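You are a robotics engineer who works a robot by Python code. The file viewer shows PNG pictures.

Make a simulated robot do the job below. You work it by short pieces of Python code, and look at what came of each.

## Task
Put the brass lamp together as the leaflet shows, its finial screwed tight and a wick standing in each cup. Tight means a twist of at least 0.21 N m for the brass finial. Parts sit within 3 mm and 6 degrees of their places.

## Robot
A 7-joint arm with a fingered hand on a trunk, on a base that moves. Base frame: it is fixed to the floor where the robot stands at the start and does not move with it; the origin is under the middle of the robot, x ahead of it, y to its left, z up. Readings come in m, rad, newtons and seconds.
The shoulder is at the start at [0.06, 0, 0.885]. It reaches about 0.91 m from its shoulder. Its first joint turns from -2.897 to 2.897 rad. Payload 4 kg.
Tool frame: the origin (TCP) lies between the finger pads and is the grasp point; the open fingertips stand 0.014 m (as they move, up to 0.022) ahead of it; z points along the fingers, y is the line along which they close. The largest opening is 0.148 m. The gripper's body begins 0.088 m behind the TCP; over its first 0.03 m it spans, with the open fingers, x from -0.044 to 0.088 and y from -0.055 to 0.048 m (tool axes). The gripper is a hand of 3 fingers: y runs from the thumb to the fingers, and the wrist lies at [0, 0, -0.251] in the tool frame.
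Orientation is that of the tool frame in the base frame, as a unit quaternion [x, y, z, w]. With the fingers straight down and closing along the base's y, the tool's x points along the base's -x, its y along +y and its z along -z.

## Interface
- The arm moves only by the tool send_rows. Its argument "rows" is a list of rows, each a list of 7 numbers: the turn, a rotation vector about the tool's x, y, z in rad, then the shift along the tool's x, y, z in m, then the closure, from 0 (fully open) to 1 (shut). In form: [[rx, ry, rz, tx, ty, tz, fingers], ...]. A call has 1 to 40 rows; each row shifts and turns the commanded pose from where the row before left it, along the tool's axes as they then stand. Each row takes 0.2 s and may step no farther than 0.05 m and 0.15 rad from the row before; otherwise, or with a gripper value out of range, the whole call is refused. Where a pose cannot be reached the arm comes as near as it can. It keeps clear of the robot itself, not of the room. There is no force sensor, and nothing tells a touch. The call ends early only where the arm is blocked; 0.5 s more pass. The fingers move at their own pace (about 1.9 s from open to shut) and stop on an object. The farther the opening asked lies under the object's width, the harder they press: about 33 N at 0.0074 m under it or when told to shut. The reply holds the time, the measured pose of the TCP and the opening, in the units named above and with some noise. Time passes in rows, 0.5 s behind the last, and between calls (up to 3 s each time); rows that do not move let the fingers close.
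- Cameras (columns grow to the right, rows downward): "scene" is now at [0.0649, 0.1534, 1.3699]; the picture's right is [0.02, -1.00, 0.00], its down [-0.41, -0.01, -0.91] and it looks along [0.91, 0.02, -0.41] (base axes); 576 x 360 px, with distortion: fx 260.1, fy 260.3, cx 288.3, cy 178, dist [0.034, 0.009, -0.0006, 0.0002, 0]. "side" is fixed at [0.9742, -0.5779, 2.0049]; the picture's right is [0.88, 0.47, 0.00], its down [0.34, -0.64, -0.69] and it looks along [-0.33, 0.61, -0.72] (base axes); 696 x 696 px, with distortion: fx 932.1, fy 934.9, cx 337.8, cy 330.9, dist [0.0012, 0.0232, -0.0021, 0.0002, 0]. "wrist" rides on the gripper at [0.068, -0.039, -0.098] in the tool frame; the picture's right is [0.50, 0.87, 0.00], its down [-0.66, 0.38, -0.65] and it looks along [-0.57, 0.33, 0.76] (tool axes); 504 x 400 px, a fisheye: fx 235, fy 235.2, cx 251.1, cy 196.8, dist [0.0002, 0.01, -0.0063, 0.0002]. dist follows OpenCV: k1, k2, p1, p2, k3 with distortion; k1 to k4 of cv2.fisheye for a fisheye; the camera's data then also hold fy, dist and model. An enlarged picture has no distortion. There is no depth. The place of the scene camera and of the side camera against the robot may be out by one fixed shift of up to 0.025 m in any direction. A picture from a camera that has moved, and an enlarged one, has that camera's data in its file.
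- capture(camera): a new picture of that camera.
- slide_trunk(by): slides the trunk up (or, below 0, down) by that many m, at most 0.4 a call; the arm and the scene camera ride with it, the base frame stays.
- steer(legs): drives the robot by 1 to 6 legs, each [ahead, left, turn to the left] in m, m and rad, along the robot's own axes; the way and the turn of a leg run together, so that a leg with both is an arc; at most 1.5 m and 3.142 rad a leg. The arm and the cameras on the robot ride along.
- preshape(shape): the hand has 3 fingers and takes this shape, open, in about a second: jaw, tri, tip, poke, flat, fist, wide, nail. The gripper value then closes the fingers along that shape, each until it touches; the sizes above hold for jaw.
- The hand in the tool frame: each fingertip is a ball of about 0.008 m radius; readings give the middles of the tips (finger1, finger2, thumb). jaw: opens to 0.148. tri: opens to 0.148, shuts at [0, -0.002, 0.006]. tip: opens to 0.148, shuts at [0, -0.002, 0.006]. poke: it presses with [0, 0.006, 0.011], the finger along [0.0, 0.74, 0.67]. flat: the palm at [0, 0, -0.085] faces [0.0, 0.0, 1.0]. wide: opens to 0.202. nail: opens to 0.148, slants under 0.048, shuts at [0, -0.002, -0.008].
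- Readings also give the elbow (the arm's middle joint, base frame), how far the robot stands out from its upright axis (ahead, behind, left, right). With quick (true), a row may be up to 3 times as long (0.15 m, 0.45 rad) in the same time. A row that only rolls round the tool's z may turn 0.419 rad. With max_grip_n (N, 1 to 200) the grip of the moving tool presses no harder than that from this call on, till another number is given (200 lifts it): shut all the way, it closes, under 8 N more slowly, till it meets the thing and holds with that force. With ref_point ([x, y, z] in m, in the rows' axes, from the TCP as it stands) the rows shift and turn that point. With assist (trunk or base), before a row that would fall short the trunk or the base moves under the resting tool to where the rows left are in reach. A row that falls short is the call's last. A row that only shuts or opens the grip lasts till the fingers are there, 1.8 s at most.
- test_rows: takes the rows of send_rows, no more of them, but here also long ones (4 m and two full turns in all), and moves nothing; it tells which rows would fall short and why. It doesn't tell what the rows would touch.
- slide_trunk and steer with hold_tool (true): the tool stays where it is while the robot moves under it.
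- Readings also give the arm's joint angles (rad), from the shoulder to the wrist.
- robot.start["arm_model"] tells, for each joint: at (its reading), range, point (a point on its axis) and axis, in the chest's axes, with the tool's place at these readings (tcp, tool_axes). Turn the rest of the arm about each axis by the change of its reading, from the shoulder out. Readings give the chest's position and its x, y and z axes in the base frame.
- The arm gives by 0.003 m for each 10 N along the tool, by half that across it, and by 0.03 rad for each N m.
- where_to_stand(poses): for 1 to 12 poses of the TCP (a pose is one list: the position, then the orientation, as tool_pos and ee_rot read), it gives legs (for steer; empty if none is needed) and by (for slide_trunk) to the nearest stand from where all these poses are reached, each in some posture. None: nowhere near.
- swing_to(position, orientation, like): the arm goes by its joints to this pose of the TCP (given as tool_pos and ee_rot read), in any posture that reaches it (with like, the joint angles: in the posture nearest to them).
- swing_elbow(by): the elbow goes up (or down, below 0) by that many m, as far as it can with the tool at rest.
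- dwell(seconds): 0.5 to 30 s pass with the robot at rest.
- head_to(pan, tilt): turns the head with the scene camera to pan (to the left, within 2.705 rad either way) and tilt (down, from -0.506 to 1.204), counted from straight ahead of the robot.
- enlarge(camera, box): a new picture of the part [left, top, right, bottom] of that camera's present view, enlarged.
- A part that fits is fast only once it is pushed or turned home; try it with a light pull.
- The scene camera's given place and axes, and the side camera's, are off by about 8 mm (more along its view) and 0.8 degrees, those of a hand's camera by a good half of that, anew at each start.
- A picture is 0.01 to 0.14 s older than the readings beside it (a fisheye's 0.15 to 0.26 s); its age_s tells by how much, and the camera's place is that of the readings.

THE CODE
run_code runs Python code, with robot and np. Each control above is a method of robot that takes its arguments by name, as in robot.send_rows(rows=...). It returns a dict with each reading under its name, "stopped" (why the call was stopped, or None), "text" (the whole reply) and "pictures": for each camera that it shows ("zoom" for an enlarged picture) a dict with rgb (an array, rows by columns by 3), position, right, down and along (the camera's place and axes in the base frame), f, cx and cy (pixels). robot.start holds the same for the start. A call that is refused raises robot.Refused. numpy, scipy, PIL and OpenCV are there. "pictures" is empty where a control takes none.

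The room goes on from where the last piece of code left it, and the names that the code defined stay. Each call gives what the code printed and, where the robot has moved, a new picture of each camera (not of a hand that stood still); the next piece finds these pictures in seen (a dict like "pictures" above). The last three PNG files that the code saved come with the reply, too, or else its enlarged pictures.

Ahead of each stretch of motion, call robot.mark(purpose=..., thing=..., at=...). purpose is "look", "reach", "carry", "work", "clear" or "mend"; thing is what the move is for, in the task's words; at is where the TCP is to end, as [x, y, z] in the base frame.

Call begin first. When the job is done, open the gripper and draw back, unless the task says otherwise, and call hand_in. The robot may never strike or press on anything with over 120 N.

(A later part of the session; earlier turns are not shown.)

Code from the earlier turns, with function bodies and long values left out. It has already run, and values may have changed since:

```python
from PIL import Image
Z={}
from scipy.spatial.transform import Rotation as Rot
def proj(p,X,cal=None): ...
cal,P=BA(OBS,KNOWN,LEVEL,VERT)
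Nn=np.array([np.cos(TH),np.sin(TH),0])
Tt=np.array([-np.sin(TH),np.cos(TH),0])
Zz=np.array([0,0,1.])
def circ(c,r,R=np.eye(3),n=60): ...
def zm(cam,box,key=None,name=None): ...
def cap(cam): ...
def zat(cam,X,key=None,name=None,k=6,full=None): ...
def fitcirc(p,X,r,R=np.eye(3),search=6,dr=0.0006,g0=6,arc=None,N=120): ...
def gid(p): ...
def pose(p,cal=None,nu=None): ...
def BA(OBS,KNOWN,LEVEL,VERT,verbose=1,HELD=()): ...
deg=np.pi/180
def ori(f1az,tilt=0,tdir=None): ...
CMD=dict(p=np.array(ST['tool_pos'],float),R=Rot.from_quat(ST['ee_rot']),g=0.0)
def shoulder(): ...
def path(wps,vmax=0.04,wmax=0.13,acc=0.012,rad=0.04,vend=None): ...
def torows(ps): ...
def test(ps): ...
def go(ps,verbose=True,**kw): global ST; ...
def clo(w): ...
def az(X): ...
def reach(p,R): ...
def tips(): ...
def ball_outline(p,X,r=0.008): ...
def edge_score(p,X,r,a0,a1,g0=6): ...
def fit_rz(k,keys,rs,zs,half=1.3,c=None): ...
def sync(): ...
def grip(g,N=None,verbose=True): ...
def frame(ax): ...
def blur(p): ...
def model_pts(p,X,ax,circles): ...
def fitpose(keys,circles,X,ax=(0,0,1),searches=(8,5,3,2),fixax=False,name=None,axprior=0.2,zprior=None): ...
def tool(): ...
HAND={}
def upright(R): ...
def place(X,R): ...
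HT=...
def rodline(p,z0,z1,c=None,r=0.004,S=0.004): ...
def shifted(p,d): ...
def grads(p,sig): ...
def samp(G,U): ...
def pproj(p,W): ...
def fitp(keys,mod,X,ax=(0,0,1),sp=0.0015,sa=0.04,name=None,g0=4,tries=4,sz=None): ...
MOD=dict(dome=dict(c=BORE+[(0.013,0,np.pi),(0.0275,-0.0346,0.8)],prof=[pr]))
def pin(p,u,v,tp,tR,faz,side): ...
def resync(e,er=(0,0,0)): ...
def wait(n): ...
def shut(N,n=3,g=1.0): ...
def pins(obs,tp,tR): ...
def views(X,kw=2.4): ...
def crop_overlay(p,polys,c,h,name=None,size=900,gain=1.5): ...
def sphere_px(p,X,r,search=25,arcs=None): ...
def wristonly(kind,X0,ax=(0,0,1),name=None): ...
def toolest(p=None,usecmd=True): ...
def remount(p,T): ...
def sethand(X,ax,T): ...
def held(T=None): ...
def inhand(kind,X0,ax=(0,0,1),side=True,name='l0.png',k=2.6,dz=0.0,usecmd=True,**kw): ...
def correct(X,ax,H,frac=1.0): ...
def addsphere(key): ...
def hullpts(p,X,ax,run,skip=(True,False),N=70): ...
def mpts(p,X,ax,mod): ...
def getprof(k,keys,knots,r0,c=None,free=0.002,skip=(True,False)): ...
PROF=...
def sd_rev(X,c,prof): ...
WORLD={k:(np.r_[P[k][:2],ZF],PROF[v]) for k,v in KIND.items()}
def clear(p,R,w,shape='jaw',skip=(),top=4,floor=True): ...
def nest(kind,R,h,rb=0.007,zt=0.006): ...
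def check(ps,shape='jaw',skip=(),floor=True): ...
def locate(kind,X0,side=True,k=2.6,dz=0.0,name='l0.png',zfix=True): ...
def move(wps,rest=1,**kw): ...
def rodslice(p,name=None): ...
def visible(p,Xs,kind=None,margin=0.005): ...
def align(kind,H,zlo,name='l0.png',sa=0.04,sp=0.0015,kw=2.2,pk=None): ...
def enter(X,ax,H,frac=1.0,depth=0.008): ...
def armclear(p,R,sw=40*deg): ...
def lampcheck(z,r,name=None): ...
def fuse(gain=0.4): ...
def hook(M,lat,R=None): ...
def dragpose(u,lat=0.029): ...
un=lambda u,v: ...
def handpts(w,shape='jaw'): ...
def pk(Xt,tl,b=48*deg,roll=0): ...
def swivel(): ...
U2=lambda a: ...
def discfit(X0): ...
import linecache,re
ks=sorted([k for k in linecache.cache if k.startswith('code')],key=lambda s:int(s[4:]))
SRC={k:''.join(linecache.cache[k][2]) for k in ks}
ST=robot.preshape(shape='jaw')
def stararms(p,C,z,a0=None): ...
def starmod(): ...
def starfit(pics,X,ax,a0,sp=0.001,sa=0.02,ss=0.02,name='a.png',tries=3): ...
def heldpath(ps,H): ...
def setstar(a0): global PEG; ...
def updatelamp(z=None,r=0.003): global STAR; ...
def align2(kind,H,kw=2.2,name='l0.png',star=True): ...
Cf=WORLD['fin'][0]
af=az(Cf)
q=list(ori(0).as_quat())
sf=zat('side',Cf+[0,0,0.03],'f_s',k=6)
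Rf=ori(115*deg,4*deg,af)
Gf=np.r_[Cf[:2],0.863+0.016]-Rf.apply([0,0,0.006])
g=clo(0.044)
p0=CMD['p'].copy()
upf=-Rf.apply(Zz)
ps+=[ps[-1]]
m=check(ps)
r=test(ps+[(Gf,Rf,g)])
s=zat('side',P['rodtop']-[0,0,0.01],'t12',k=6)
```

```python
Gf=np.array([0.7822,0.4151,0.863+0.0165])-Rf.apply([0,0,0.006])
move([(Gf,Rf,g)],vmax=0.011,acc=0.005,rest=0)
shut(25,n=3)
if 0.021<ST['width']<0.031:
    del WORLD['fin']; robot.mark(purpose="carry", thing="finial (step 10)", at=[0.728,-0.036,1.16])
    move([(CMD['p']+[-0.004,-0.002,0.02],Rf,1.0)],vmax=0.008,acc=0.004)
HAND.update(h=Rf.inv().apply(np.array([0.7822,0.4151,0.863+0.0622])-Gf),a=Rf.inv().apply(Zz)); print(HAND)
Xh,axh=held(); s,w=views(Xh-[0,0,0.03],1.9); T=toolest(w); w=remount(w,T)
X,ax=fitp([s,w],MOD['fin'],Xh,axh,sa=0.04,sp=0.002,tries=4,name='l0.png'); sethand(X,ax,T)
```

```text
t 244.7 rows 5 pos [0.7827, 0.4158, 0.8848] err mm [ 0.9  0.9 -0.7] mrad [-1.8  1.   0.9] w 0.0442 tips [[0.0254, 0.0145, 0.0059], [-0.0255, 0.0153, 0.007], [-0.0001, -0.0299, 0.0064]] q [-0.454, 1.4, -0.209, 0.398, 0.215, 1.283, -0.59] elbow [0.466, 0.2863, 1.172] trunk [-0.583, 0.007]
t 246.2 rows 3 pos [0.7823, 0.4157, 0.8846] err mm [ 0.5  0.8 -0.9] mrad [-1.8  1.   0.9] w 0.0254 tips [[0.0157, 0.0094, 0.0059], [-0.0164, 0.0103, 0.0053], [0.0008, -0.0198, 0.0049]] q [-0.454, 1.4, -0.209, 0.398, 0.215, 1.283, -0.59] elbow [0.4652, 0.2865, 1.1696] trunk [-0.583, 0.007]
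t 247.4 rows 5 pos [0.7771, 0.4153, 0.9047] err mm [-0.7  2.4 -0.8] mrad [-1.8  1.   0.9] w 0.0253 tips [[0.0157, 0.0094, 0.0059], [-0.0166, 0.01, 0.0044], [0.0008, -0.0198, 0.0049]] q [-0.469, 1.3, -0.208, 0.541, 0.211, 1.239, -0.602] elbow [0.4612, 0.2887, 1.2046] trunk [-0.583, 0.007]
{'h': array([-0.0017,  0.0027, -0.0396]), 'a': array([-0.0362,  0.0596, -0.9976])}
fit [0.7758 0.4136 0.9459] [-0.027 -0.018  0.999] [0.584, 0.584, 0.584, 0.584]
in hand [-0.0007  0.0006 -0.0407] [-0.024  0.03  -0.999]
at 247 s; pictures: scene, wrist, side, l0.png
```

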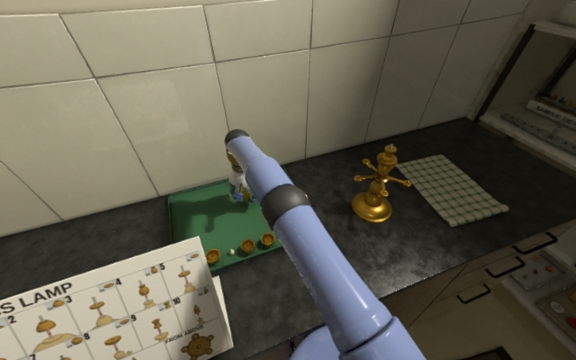

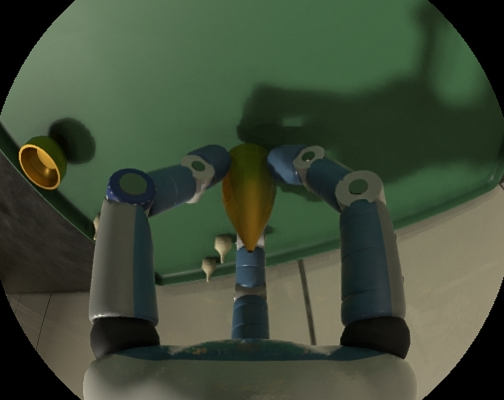

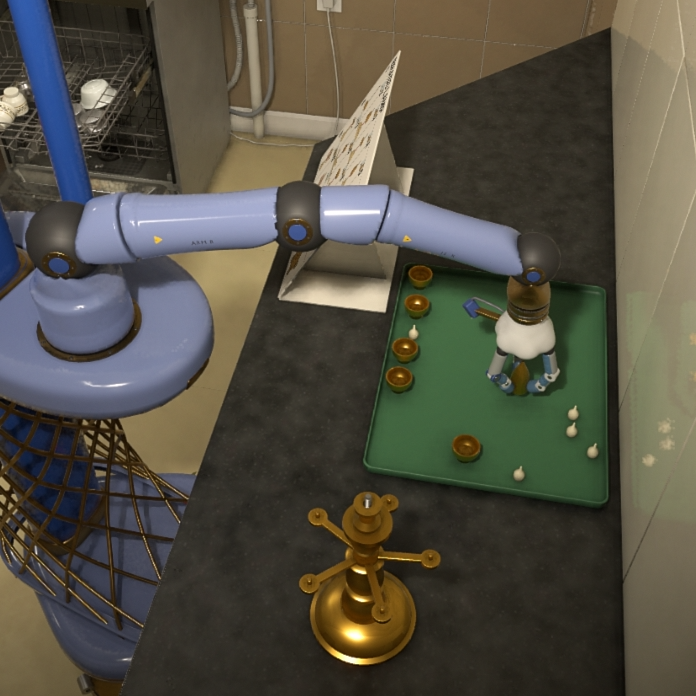

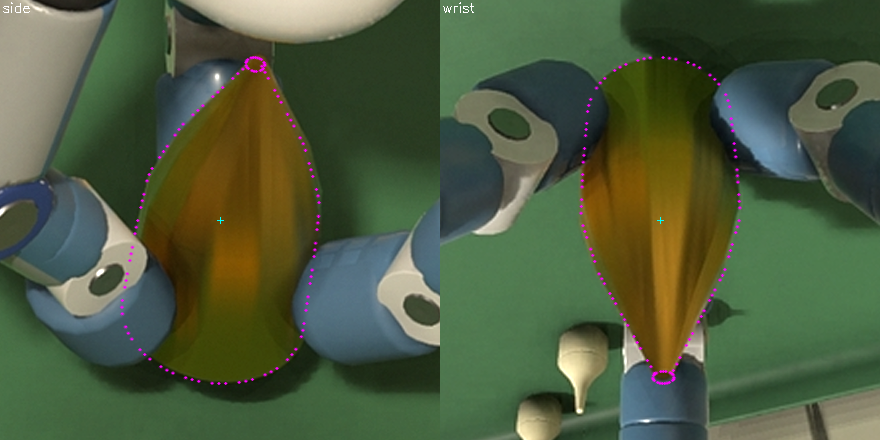

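```python
p1,R1=place(P['rodtop']+[0,0,HT['fin']+0.007],ori(115*deg)); p0=CMD['p'].copy()
mid=np.array([0.715,0.20,1.15])
ps=path([(p0+[-0.02,-0.02,0.08],Rf,1.0,0.025),(mid,R1,1.0)],vmax=0.036,acc=0.007,rad=0.06)
m=check(ps,floor=False); r=test(ps); assert 'every row' in r['text'] and m>4
go(ps)
b0=np.array(ST['robot x, y, heading']); c0=np.array(ST['chest position']); t0_=np.array(ST['tool_pos'])
D=-0.07*Tt-0.002*Nn
ST=robot.steer(legs=[[float(D[0]),float(D[1]),0.0]]); print(ST['text'])
b1=np.array(ST['robot x, y, heading']); c1=np.array(ST['chest position']); t1_=np.array(ST['tool_pos'])
print(b1-b0,c1-c0,t1_-t0_,np.r_[b1[:2],0]@Nn,np.r_[b1[:2],0]@Tt)
```

```text
rows 15 reach 0.6531 [('w1', (63.2, 'f2.1', 0)), ('w2', (75.3, 'f2.1', 0)), ('cupE', (96.0, 'th.1', 0)), ('wall', (101.0, 'palm', 0)), ('w4', (161.5, 'f2.1', 6))]
every row is in reach
fingertips at the last pose, as now bent (base frame): [[0.707, 0.217, 1.143], [0.734, 0.198, 1.145], [0.703, 0.183, 1.143]]
t 250.9 rows 15 pos [0.7142, 0.2, 1.148] err mm [-0.8  0.  -2. ] mrad [1.3 1.4 1.5] w 0.0254 tips [[0.0157, 0.0094, 0.0059], [-0.0162, 0.0099, 0.0053], [0.0008, -0.0198, 0.0049]] q [-0.258, 0.616, -0.288, 1.096, 0.176, 1.412, -0.962] elbow [0.3784, 0.1892, 1.4007] trunk [-0.583, 0.007]
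time_s: 252.1
tool_pos: [0.7332, 0.1329, 1.148]
ee_rot: [0.299, 0.954, 0.011, 0.016]
width: 0.0254
shape: jaw
fingertips: [[0.0149, 0.0096, 0.006], [-0.0159, 0.0112, 0.0049], [0.0009, -0.0187, 0.0056]]
joint angles: [-0.258, 0.618, -0.288, 1.094, 0.176, 1.414, -0.962]
elbow: [0.3969, 0.1204, 1.4016]
trunk travel left (down, up): [-0.583, 0.007]
robot x, y, heading: [0.1175, 0.0732, 0.002]
stands out: [0.675, 0.351, 0.327, 0.299]
chest position: [0.1198, 0.0749, 1.1481]
chest axes: [[1.0, 0.0017, -0.0003], [-0.0017, 1.0, 0.0004], [0.0003, -0.0004, 1.0]]
head pan, tilt: [-0.079, 0.799]
[ 0.0161 -0.0659  0.001 ] [ 0.0202 -0.0677  0.0015] [ 0.019  -0.0671  0.    ] 0.13370640875176978 0.0358759844283702
at 252 s; pictures: scene, wrist, side
```

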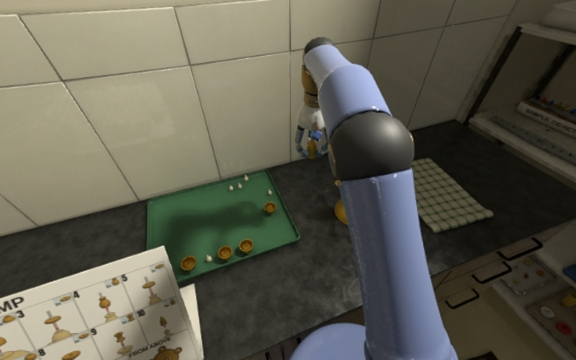

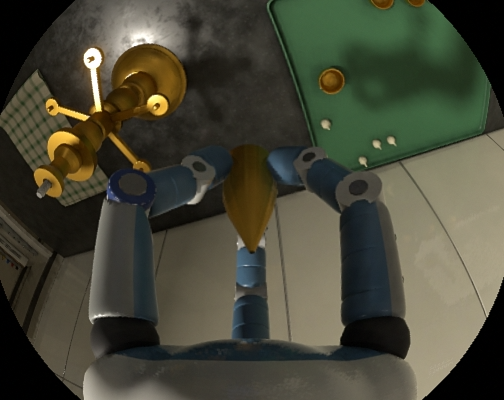

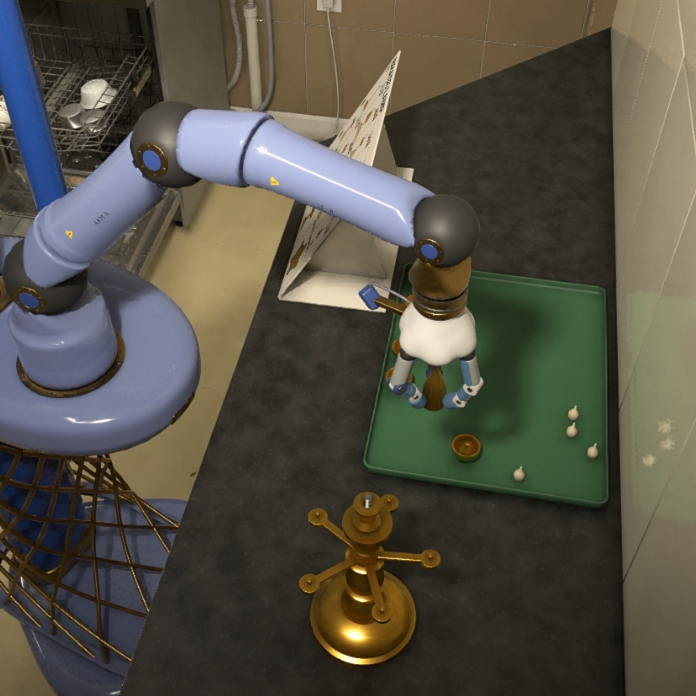

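```python
CMD['p']=CMD['p']+[0.019,-0.0672,0]; CMD['R']=Rot.from_rotvec([0,0,0.001])*CMD['R']; fuse(0.4)
Xh,axh=held(); s,w=views(Xh-[0,0,0.03],1.9); T=toolest(w); w=remount(w,T)
X,ax=fitp([s,w],MOD['fin'],Xh,axh,sa=0.02,sp=0.0015,tries=4,name='l0.png'); sethand(X,ax,T)
Xw,axw=fitp([w],MOD['fin'],Xh,axh,sa=0.02,sp=0.0015,tries=2); Xs1,axs1=fitp([s],MOD['fin'],X,ax,sa=0.01,sp=0.001,sz=0.0002,tries=2)
wl=remount(zat('wrist',np.r_[P['rodtop'][:2],1.06],'w61',k=2.6),T); c=P['rodtop'][:2]
crop_overlay(wl,[(circ(np.r_[c,z],r),(255,0,255)) for z,r in[(1.1419,0.003),(1.1263,0.016),(1.0885,0.029),(1.0404,0.014),(1.0141-0.0024,0.024)]],np.array([252,252]),252,'a.png',size=1000,gain=1.2);
```

```text
resync [-0.7 -0.7 -1.8] [ 0.7 -0.6  3. ]
fit [0.7334 0.1329 1.1891] [-0.003 -0.001  1.   ] [0.598, 0.598, 0.598, 0.598]
in hand [-0.0008  0.0014 -0.0409] [-0.022  0.028 -0.999]
fit [0.734  0.1328 1.1884] [0.003 0.015 1.   ] [0.659, 0.659]
fit [0.7341 0.1322 1.191 ] [0.001 0.012 1.   ] [0.61, 0.61]
at 252 s; pictures: l0.png, a.png
```

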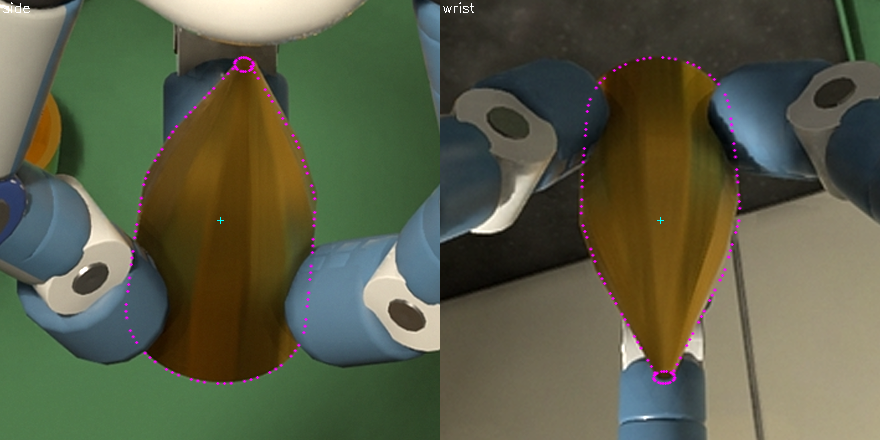

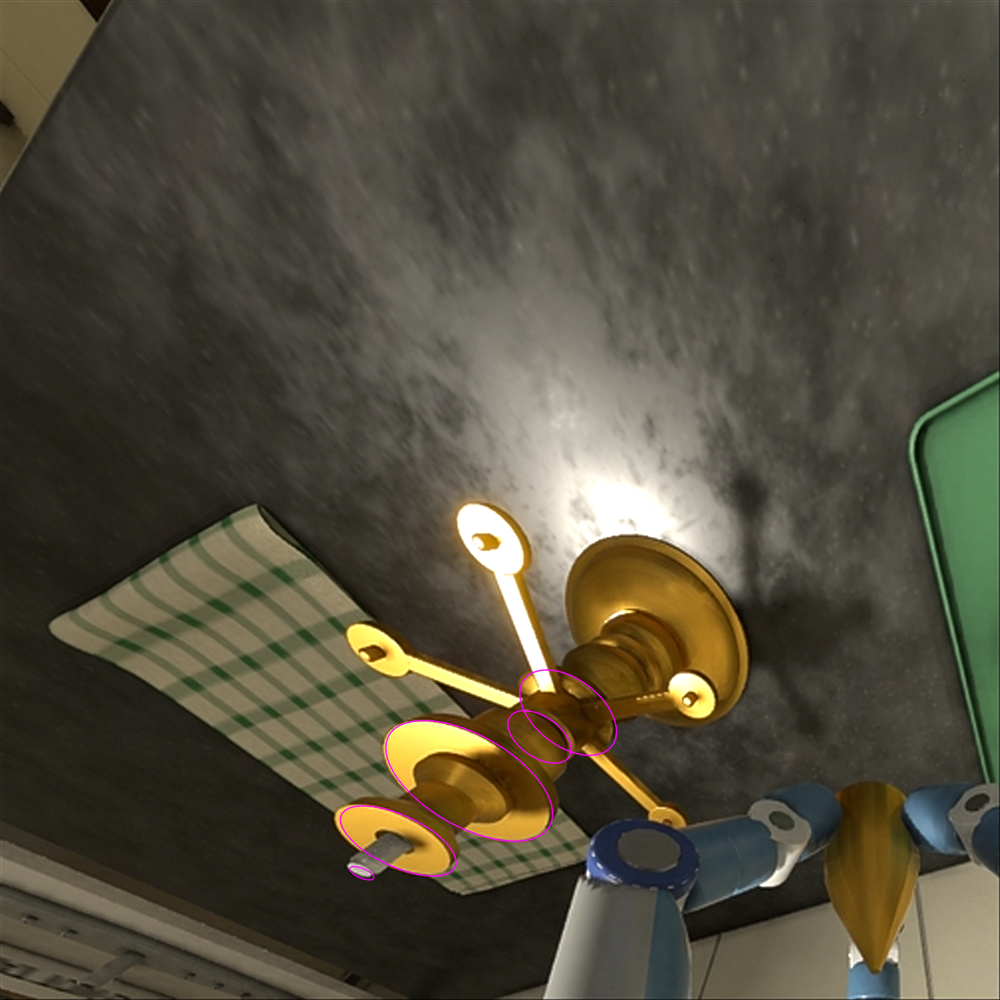

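```python
axm=np.array([0.0,0.007,1.]); sethand(np.array([0.7337,0.1328,1.189]),axm/np.linalg.norm(axm),T)
p1,R1=place(P['rodtop']+[0,0,HT['fin']+0.005],ori(115*deg)); p0=CMD['p'].copy()
ps=path([(np.array([p1[0],0.05,p1[2]+0.008]),R1,1.0),(p1,R1,1.0)],vmax=0.03,acc=0.006,rad=0.05); ps+=[ps[-1]]
print(heldpath(ps,HT['fin']))
m=check(ps,floor=False); r=test(ps); assert 'every row' in r['text'] and m>3
robot.mark(purpose="carry", thing="finial (step 10)", at=list(map(float,p1)))
go(ps)
def alignfin(gap=None):
    Xh,axh=held(); s,w=views(Xh-axh*0.035,1.9); T=toolest(w); w=remount(w,T)
    Xw,axw=fitp([w],MOD['fin'],Xh,axh,sa=0.015,sp=0.001,sz=0.0005,tries=3)
    X,ax=fitp([s,w],MOD['fin'],Xh,axh,sa=0.015,sp=0.0015,tries=4,name='l0.png')
    Xs1,axs1=fitp([s],MOD['fin'],X,ax,sa=0.008,sp=0.001,sz=0.0002,tries=3)
    o,_=pose(s); z=(Xw[2]+0.0005+Xh[2])/2; Xr=o+(Xs1-o)*(z-o[2])/(Xs1[2]-o[2])
    for nm,x,a in(('wrist',Xw,axw),('both',X,ax),('side at z',Xr,axs1)): print(nm,'rod top - mouth',((P['rodtop']-(x-a*HT['fin']))*1e3).round(1),a[:2].round(3))
    crop_overlay(s,[(circ(P['rodtop'],0.003),(0,255,255)),(circ(X-ax*HT['fin'],0.0147,frame(ax)),(255,0,255))],proj(s,P['rodtop']+[0,0,0.01]),170,'a.png',size=700,gain=1.8)
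    return X,ax,Xr,axs1,T
X,ax,Xr,axs1,T=alignfin()
S_=np.r_[WORLD['L_hub'][0][:2],1.0404]; w2=remount(zat('wrist',S_,'w60',k=1.9),T); Xs_,axs_,a0_=starfit([w2],S_,Zz,22.5,sp=0.002,sa=0.004,ss=0.006,tries=2,name='b.png'); print('star seen - map',((Xs_-S_)*1e3).round(1))
```

```text
in hand [-0.0011  0.0015 -0.0408] [-0.02   0.036 -0.999]
[(0.164, -0.012), (0.154, -0.009), (0.14, -0.005), (0.121, 0.002), (0.096, 0.008), (0.07, 0.01), (0.046, 0.009), (0.027, 0.008), (0.013, 0.006), (0.004, 0.005), (0.0, 0.005), (0.0, 0.005)]
rows 12 reach 0.6139 [('rod', (12.4, 'th.0', 10)), ('L_spool', (26.9, 'th.0', 10)), ('L_dish', (64.3, 'th.0', 10)), ('L_ball', (83.2, 'th.0', 10)), ('L_pad1', (127.9, 'th.0', 2))]
every row is in reach
fingertips at the last pose, as now bent (base frame): [[0.721, -0.019, 1.161], [0.747, -0.036, 1.163], [0.717, -0.051, 1.162]]
t 255.1 rows 12 pos [0.7268, -0.0344, 1.167] err mm [-1.   1.5 -1.3] mrad [ 1.4 -0.6  3.4] w 0.0253 tips [[0.0148, 0.0103, 0.0059], [-0.0171, 0.0104, 0.0054], [0.0009, -0.0187, 0.0056]] q [0.061, 0.632, -0.291, 1.009, 0.202, 1.491, -1.272] elbow [0.4056, 0.0522, 1.3979] trunk [-0.583, 0.007]
fit [ 0.7269 -0.0347  1.209 ] [-0.004  0.008  1.   ] [0.663, 0.663, 0.663]
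fit [ 0.7281 -0.0349  1.2083] [ 0.01  -0.004  1.   ] [0.536, 0.536, 0.536, 0.536]
fit [ 0.7288 -0.0351  1.2095] [0.02  0.006 1.   ] [0.437, 0.436, 0.436]
wrist rod top - mouth [ 0.9 -0.9 -4.8] [-0.004  0.008]
both rod top - mouth [ 0.5 -1.4 -4.2] [ 0.01  -0.004]
side at z rod top - mouth [ 0.7 -1.  -4.7] [0.02  0.006]
star [ 0.7285 -0.036   1.0374] [ 0.0269 -0.0029  0.9996] 22.5 [0.603, 0.6]
star seen - map [ 0.4  0.1 -3. ]
at 255 s; pictures: scene, wrist, side, l0.png, a.png, b.png
```

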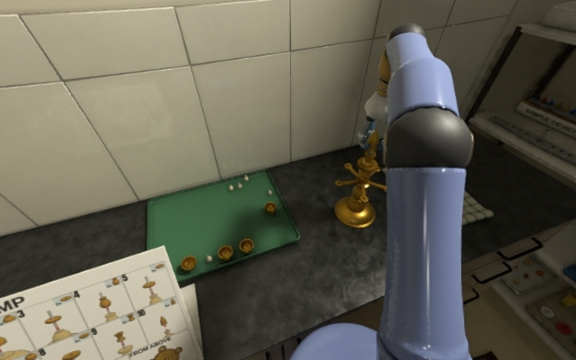

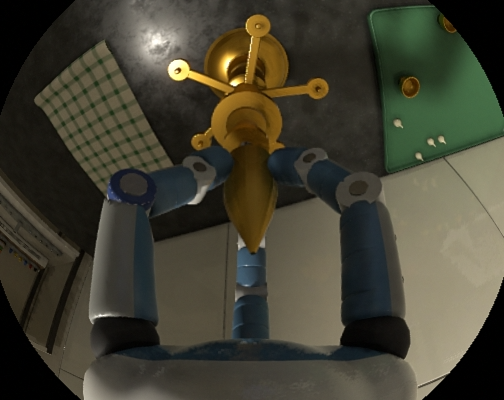

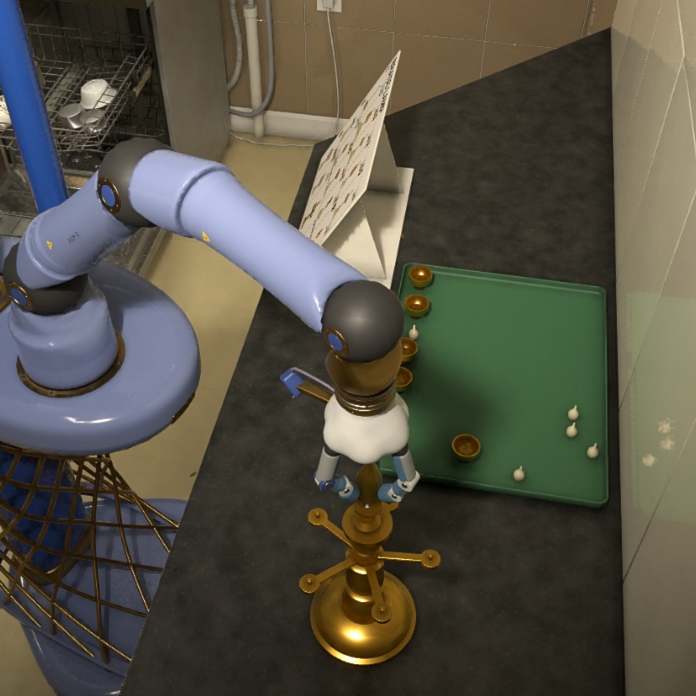

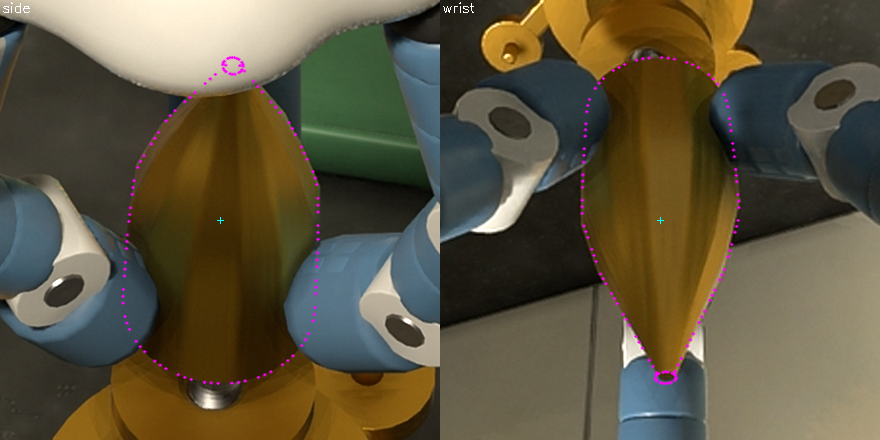

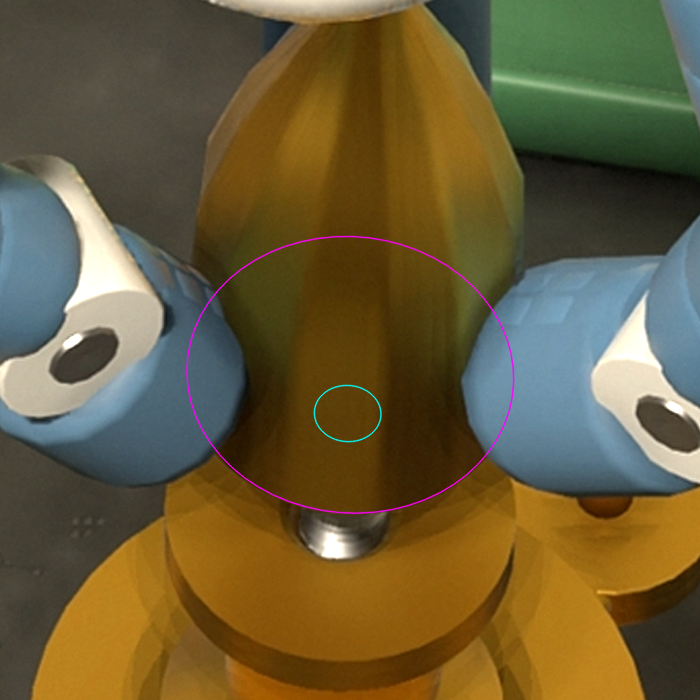

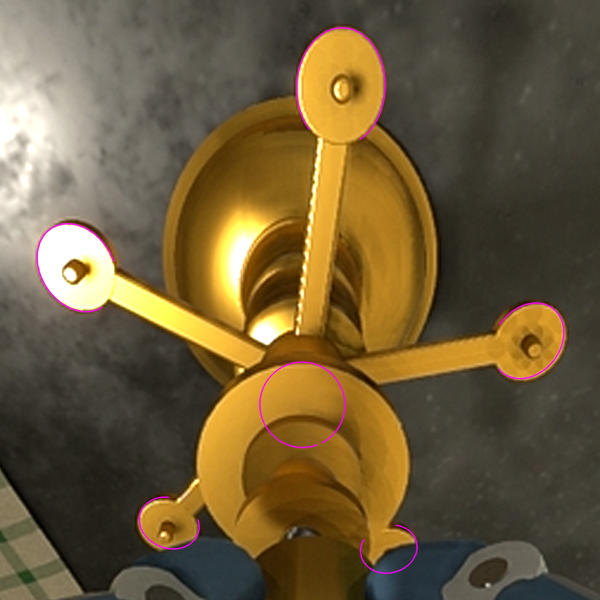

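```python
def scenez(name='c.png',z=1.14,k=6):
    X=np.r_[P['rodtop'][:2],z]; p=zat('scene',X,'sc',k=k); return p
sc0=scenez(); Z['sc_hover']=sc0
p=CMD['p']+[0.0006,-0.0009,0]; R=CMD['R']
move([(p-[0,0,0.002],R,1.0),(p-[0,0,0.0087],R,1.0,0.002)],vmax=0.003,acc=0.002,rad=0.001)
X,ax,Xr,axs1,T=alignfin()
sc1=scenez()
Image.fromarray(np.hstack([crop_overlay(q,[(circ(np.r_[P['rodtop'][:2],1.1263],0.016),(255,0,255))],proj(q,P['rodtop']),110,size=550,gain=1.8) for q in(sc0,sc1)])).save('b.png')
```

```text
t 256.4 rows 6 pos [0.727, -0.0346, 1.1601] err mm [-1.4  2.2  0.5] mrad [ 1.4 -0.6  3.4] w 0.0253 tips [[0.0148, 0.0103, 0.0059], [-0.0171, 0.0104, 0.0054], [0.0009, -0.0187, 0.0056]] q [0.059, 0.635, -0.29, 1.03, 0.201, 1.468, -1.274] elbow [0.4099, 0.0502, 1.3989] trunk [-0.583, 0.007]
fit [ 0.7288 -0.0349  1.2004] [0.008 0.005 1.   ] [0.63, 0.63, 0.624]
fit [ 0.731  -0.0351  1.1991] [0.034 0.015 0.999] [0.493, 0.493, 0.493, 0.493]
fit [ 0.7334 -0.0353  1.1998] [0.102 0.043 0.994] [0.426, 0.4, 0.394]
wrist rod top - mouth [-0.3 -0.8  3.7] [0.008 0.005]
both rod top - mouth [-0.8 -0.1  5.1] [0.034 0.015]
side at z rod top - mouth [0.7 2.5 3.1] [0.102 0.043]
at 256 s; pictures: scene, wrist, side, l0.png, a.png, b.png
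```

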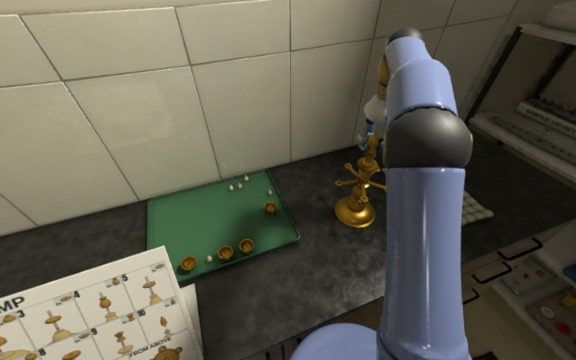

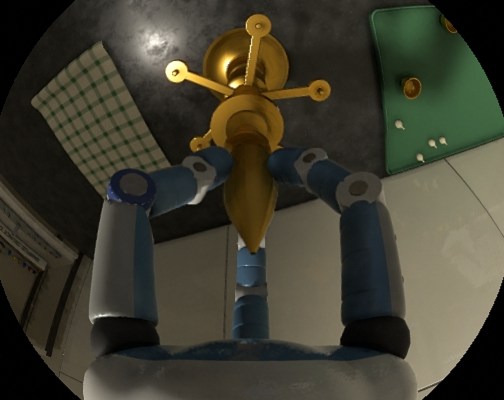

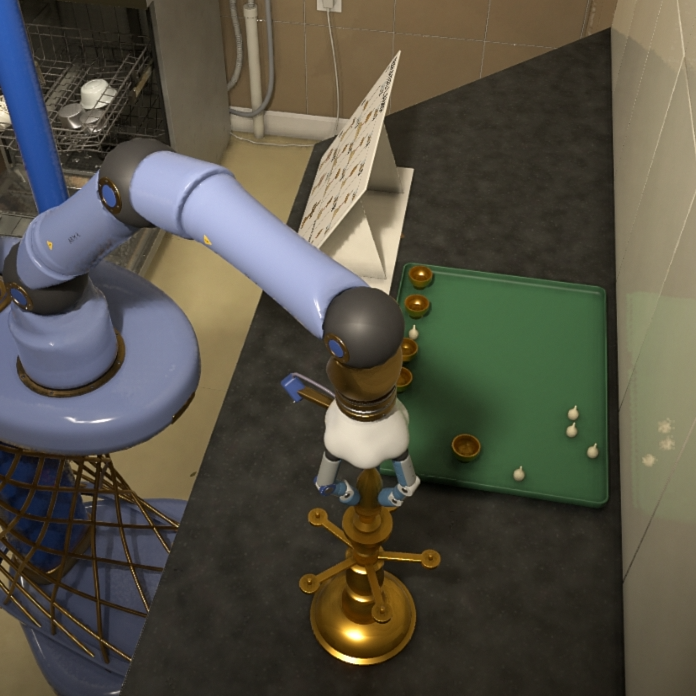

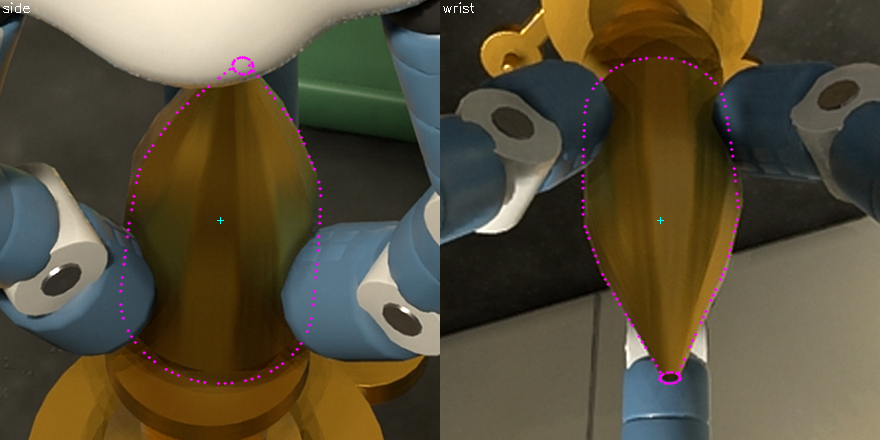

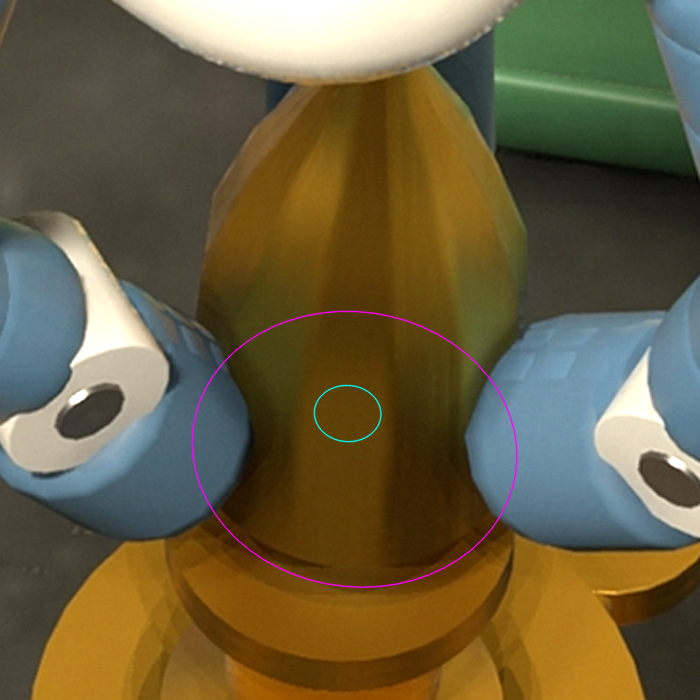

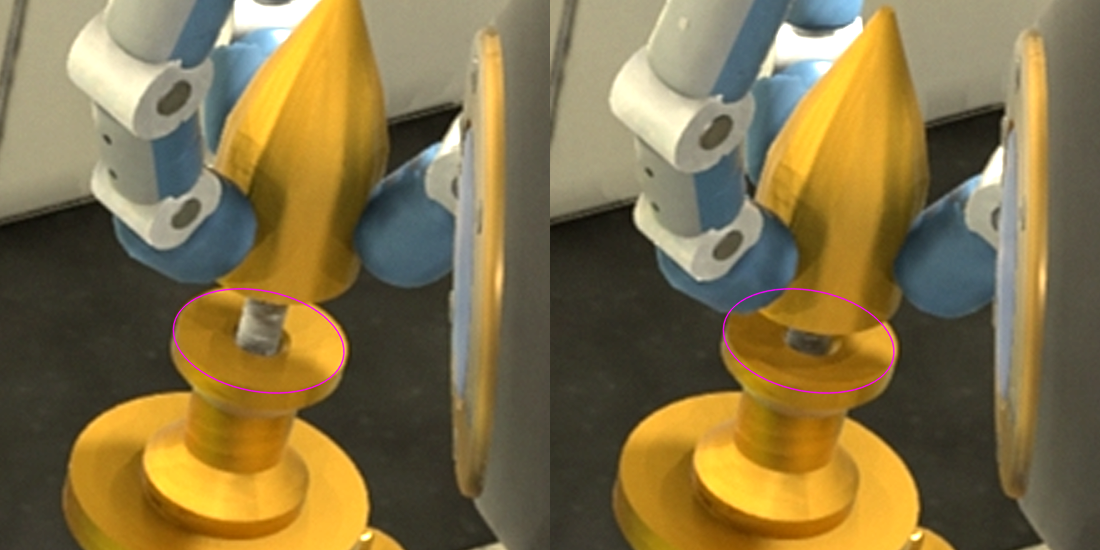

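```python
def finz(name=None,p=None,z0=None):
    "height of the finial's foot over the spool's top, from the scene camera: its tip against the spool's top circle"
    p=p or zat('scene',np.r_[P['rodtop'][:2],1.158],'sc',k=5.5); C=np.r_[P['rodtop'][:2],1.1263]
    c,rr,s,E=fitcirc(p,C-[0,0,0.0053],0.016,search=8,dr=0,arc=(np.pi-1.3,np.pi+1.3)); off=c-proj(p,C-[0,0,0.0053])
    q=dict(p); q['cx']=p['cx']+off[0]; q['cy']=p['cy']+off[1]; q.pop('_R',None)
    X0=np.r_[P['rodtop'][:2],z0 or held()[0][2]]
    best=[]
    for dz in np.arange(-0.006,0.006,0.0001):
        for dy in np.arange(-0.002,0.0021,0.00025):
            X=X0+[0,dy,dz]
            if not best: M,Tn=mpts(q,X0,Zz,MOD['fin']); m=M[:,2]>-0.024; M,Tn=M[m],Tn[m]
            W=X+M@frame(Zz).T; E=pproj(q,W); t=pproj(q,W+1e-4*Tn@frame(Zz).T)-E; t/=np.linalg.norm(t,axis=-1,keepdims=True); G=samp(grads(q,1.0),E); g=np.linalg.norm(G[...,:3]*t[...,1:]-G[...,3:]*t[...,:1],axis=-1); best.append(((g/(g+10)).mean(),dz,dy))
    v,dz,dy=max(best); X=X0+[0,dy,dz]; M,_=mpts(q,X,Zz,MOD['fin'])
    im=crop_overlay(q,[(x,(255,0,255)) for x in (X+M@frame(Zz).T)[::12]]+[(circ(C,0.016),(0,255,255))],proj(q,np.r_[P['rodtop'][:2],1.158]),130,name,size=600,gain=1.5)
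    print('finial tip z',round(X[2],4),'dy',round(dy*1e3,2),'gap mm',round((X[2]-HT['fin']-1.1263)*1e3,2),'score',round(v,2),'off px',off.round(1)); return X[2]
finz('a.png',z0=1.2004)
move([(CMD['p']-[0,0,0.003],CMD['R'],1.0)],vmax=0.002,acc=0.002)
finz('b.png',z0=1.198)
```

```text
finial tip z 1.2008 dy 2.0 gap mm 12.3 score 0.57 off px [ 1.4 -1.6]
t 257.2 rows 3 pos [0.7275, -0.0353, 1.1568] err mm [-0.9  1.5  0.2] mrad [ 1.4 -0.6  3.4] w 0.0255 tips [[0.0148, 0.0103, 0.0059], [-0.0163, 0.0117, 0.0051], [0.0009, -0.0187, 0.0056]] q [0.061, 0.637, -0.29, 1.037, 0.202, 1.459, -1.276] elbow [0.4084, 0.0521, 1.3946] trunk [-0.583, 0.007]
finial tip z 1.1975 dy 2.0 gap mm 9.0 score 0.56 off px [ 1.5 -1.5]
at 257 s; pictures: scene, wrist, side, a.png, b.png
```

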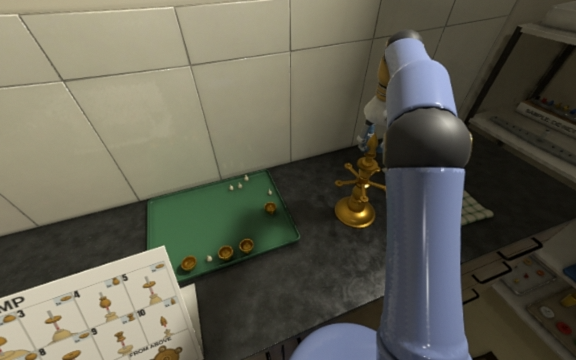

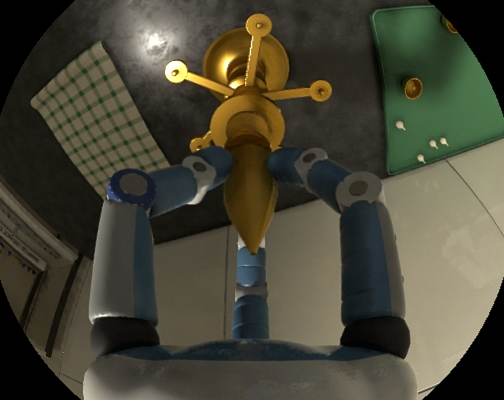

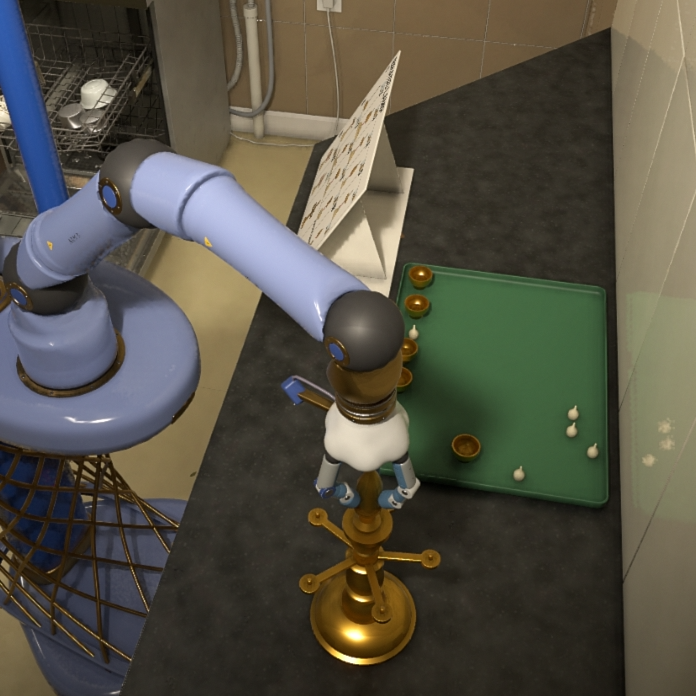

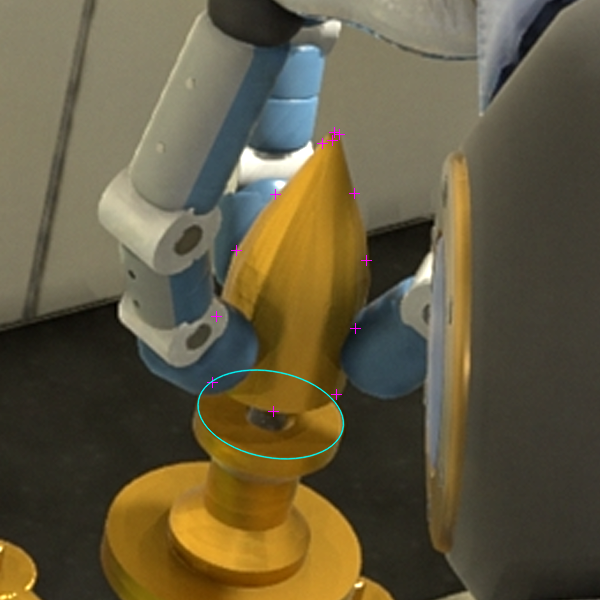

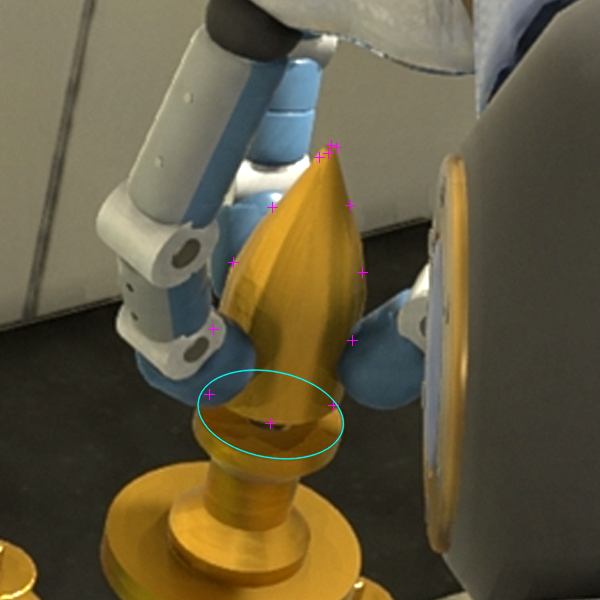

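```python
move([(CMD['p']-[0,0,0.004],CMD['R'],1.0)],vmax=0.002,acc=0.002)
finz('b.png',z0=1.195)
Xh,axh=held(); s,w=views(Xh-axh*0.035,1.9); T=toolest(w); w=remount(w,T); sc=Z['sc']
Xw,axw=fitp([w],MOD['fin'],Xh,axh,sa=0.015,sp=0.001,sz=0.0005,tries=3,name='l0.png'); print(T[1].inv().apply(Xw-T[0]),T[1].inv().apply(axw))
Xq,axq=fitp([sc],MOD['fin'],Xw,axw,sa=0.015,sp=0.001,sz=0.0005,tries=3,name='l1.png')
```

```text
t 258.2 rows 4 pos [0.7268, -0.0353, 1.1513] err mm [-1.6  1.5 -1.3] mrad [ 2.1 -5.   3.4] w 0.0255 tips [[0.0148, 0.0103, 0.0059], [-0.0163, 0.0117, 0.0051], [0.0009, -0.0187, 0.0056]] q [0.059, 0.632, -0.288, 1.058, 0.201, 1.442, -1.278] elbow [0.4103, 0.0525, 1.4013] trunk [-0.583, 0.007]
finial tip z 1.1927 dy 0.5 gap mm 4.2 score 0.58 off px [ 1.4 -1.5]
fit [ 0.7273 -0.0359  1.1934] [-0.01  -0.001  1.   ] [0.667, 0.667, 0.667]
[-0.0006  0.0015 -0.0412] [-0.0134  0.0316 -0.9994]
fit [ 0.7223 -0.0336  1.1975] [-0.032 -0.014  0.999] [0.686, 0.684, 0.683]
at 258 s; pictures: scene, wrist, side, b.png, l0.png, l1.png
```

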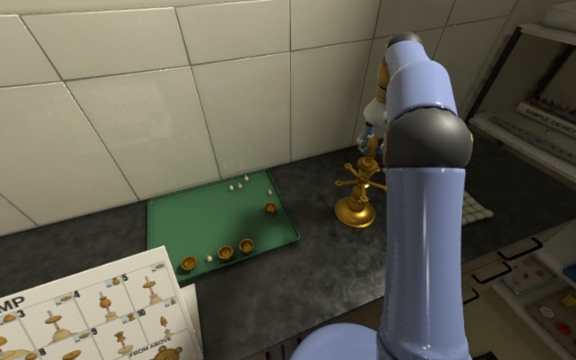

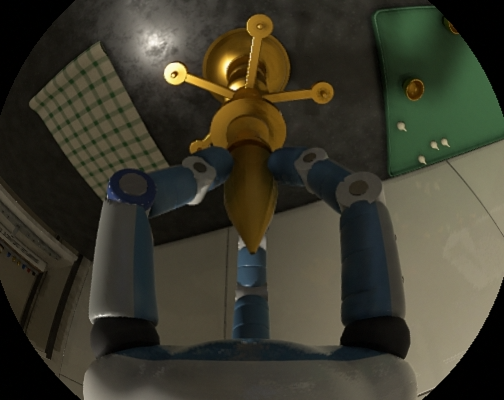

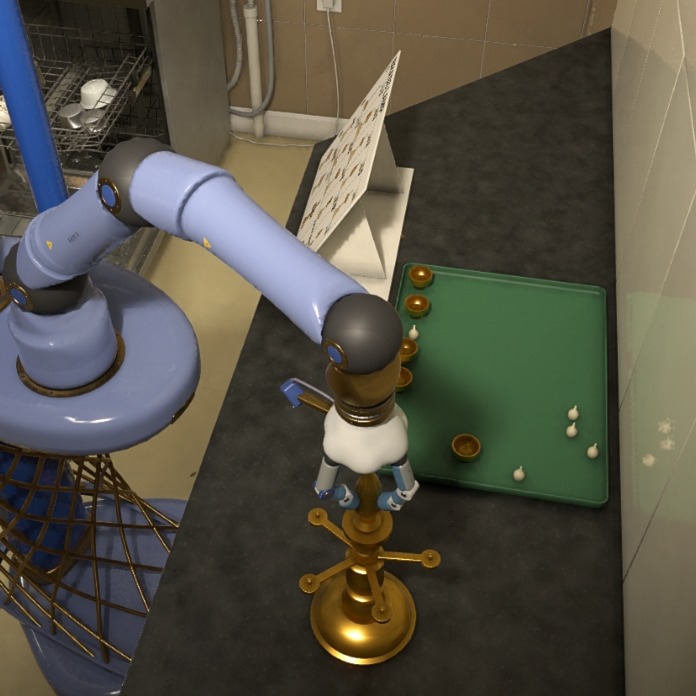

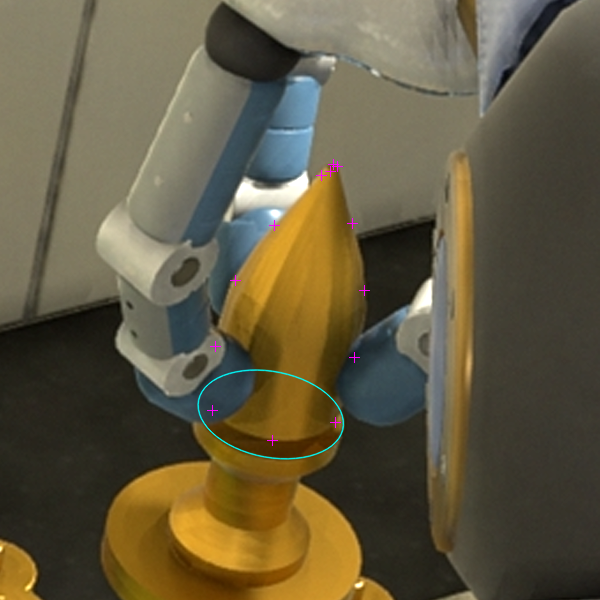

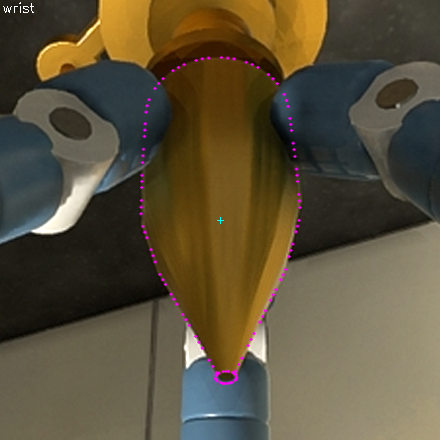

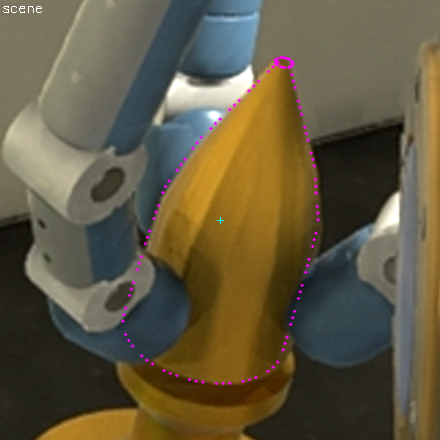

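```python
sethand(Xw,axw,T)
move([(CMD['p']-[0,0,0.0025],CMD['R'],1.0)],vmax=0.002,acc=0.002)
finz('b.png',z0=1.192)
Xh,axh=held(); s,w=views(Xh-axh*0.035,1.9); T=toolest(w); w=remount(w,T); sc=Z['sc']
Xw,axw=fitp([w],MOD['fin'],Xh,axh,sa=0.015,sp=0.001,sz=0.0005,tries=3,name='l0.png'); print(T[1].inv().apply(Xw-T[0]),T[1].inv().apply(axw))
```

```text
in hand [-0.0006  0.0015 -0.0412] [-0.013  0.032 -0.999]
t 258.9 rows 3 pos [0.7269, -0.0354, 1.1511] err mm [-1.5  1.4  1. ] mrad [ 2.1 -5.   3.4] w 0.0255 tips [[0.0148, 0.0103, 0.0059], [-0.0163, 0.0117, 0.0051], [0.0009, -0.0187, 0.0056]] q [0.061, 0.635, -0.288, 1.056, 0.202, 1.442, -1.278] elbow [0.406, 0.0527, 1.3976] trunk [-0.583, 0.007]
finial tip z 1.1927 dy 0.5 gap mm 4.2 score 0.58 off px [ 1.4 -1.6]
fit [ 0.7272 -0.0359  1.1928] [-0.01   0.003  1.   ] [0.658, 0.658, 0.658]
[-0.0004  0.0016 -0.0416] [-0.0111  0.035  -0.9993]
at 259 s; pictures: scene, wrist, side, b.png, l0.png
```

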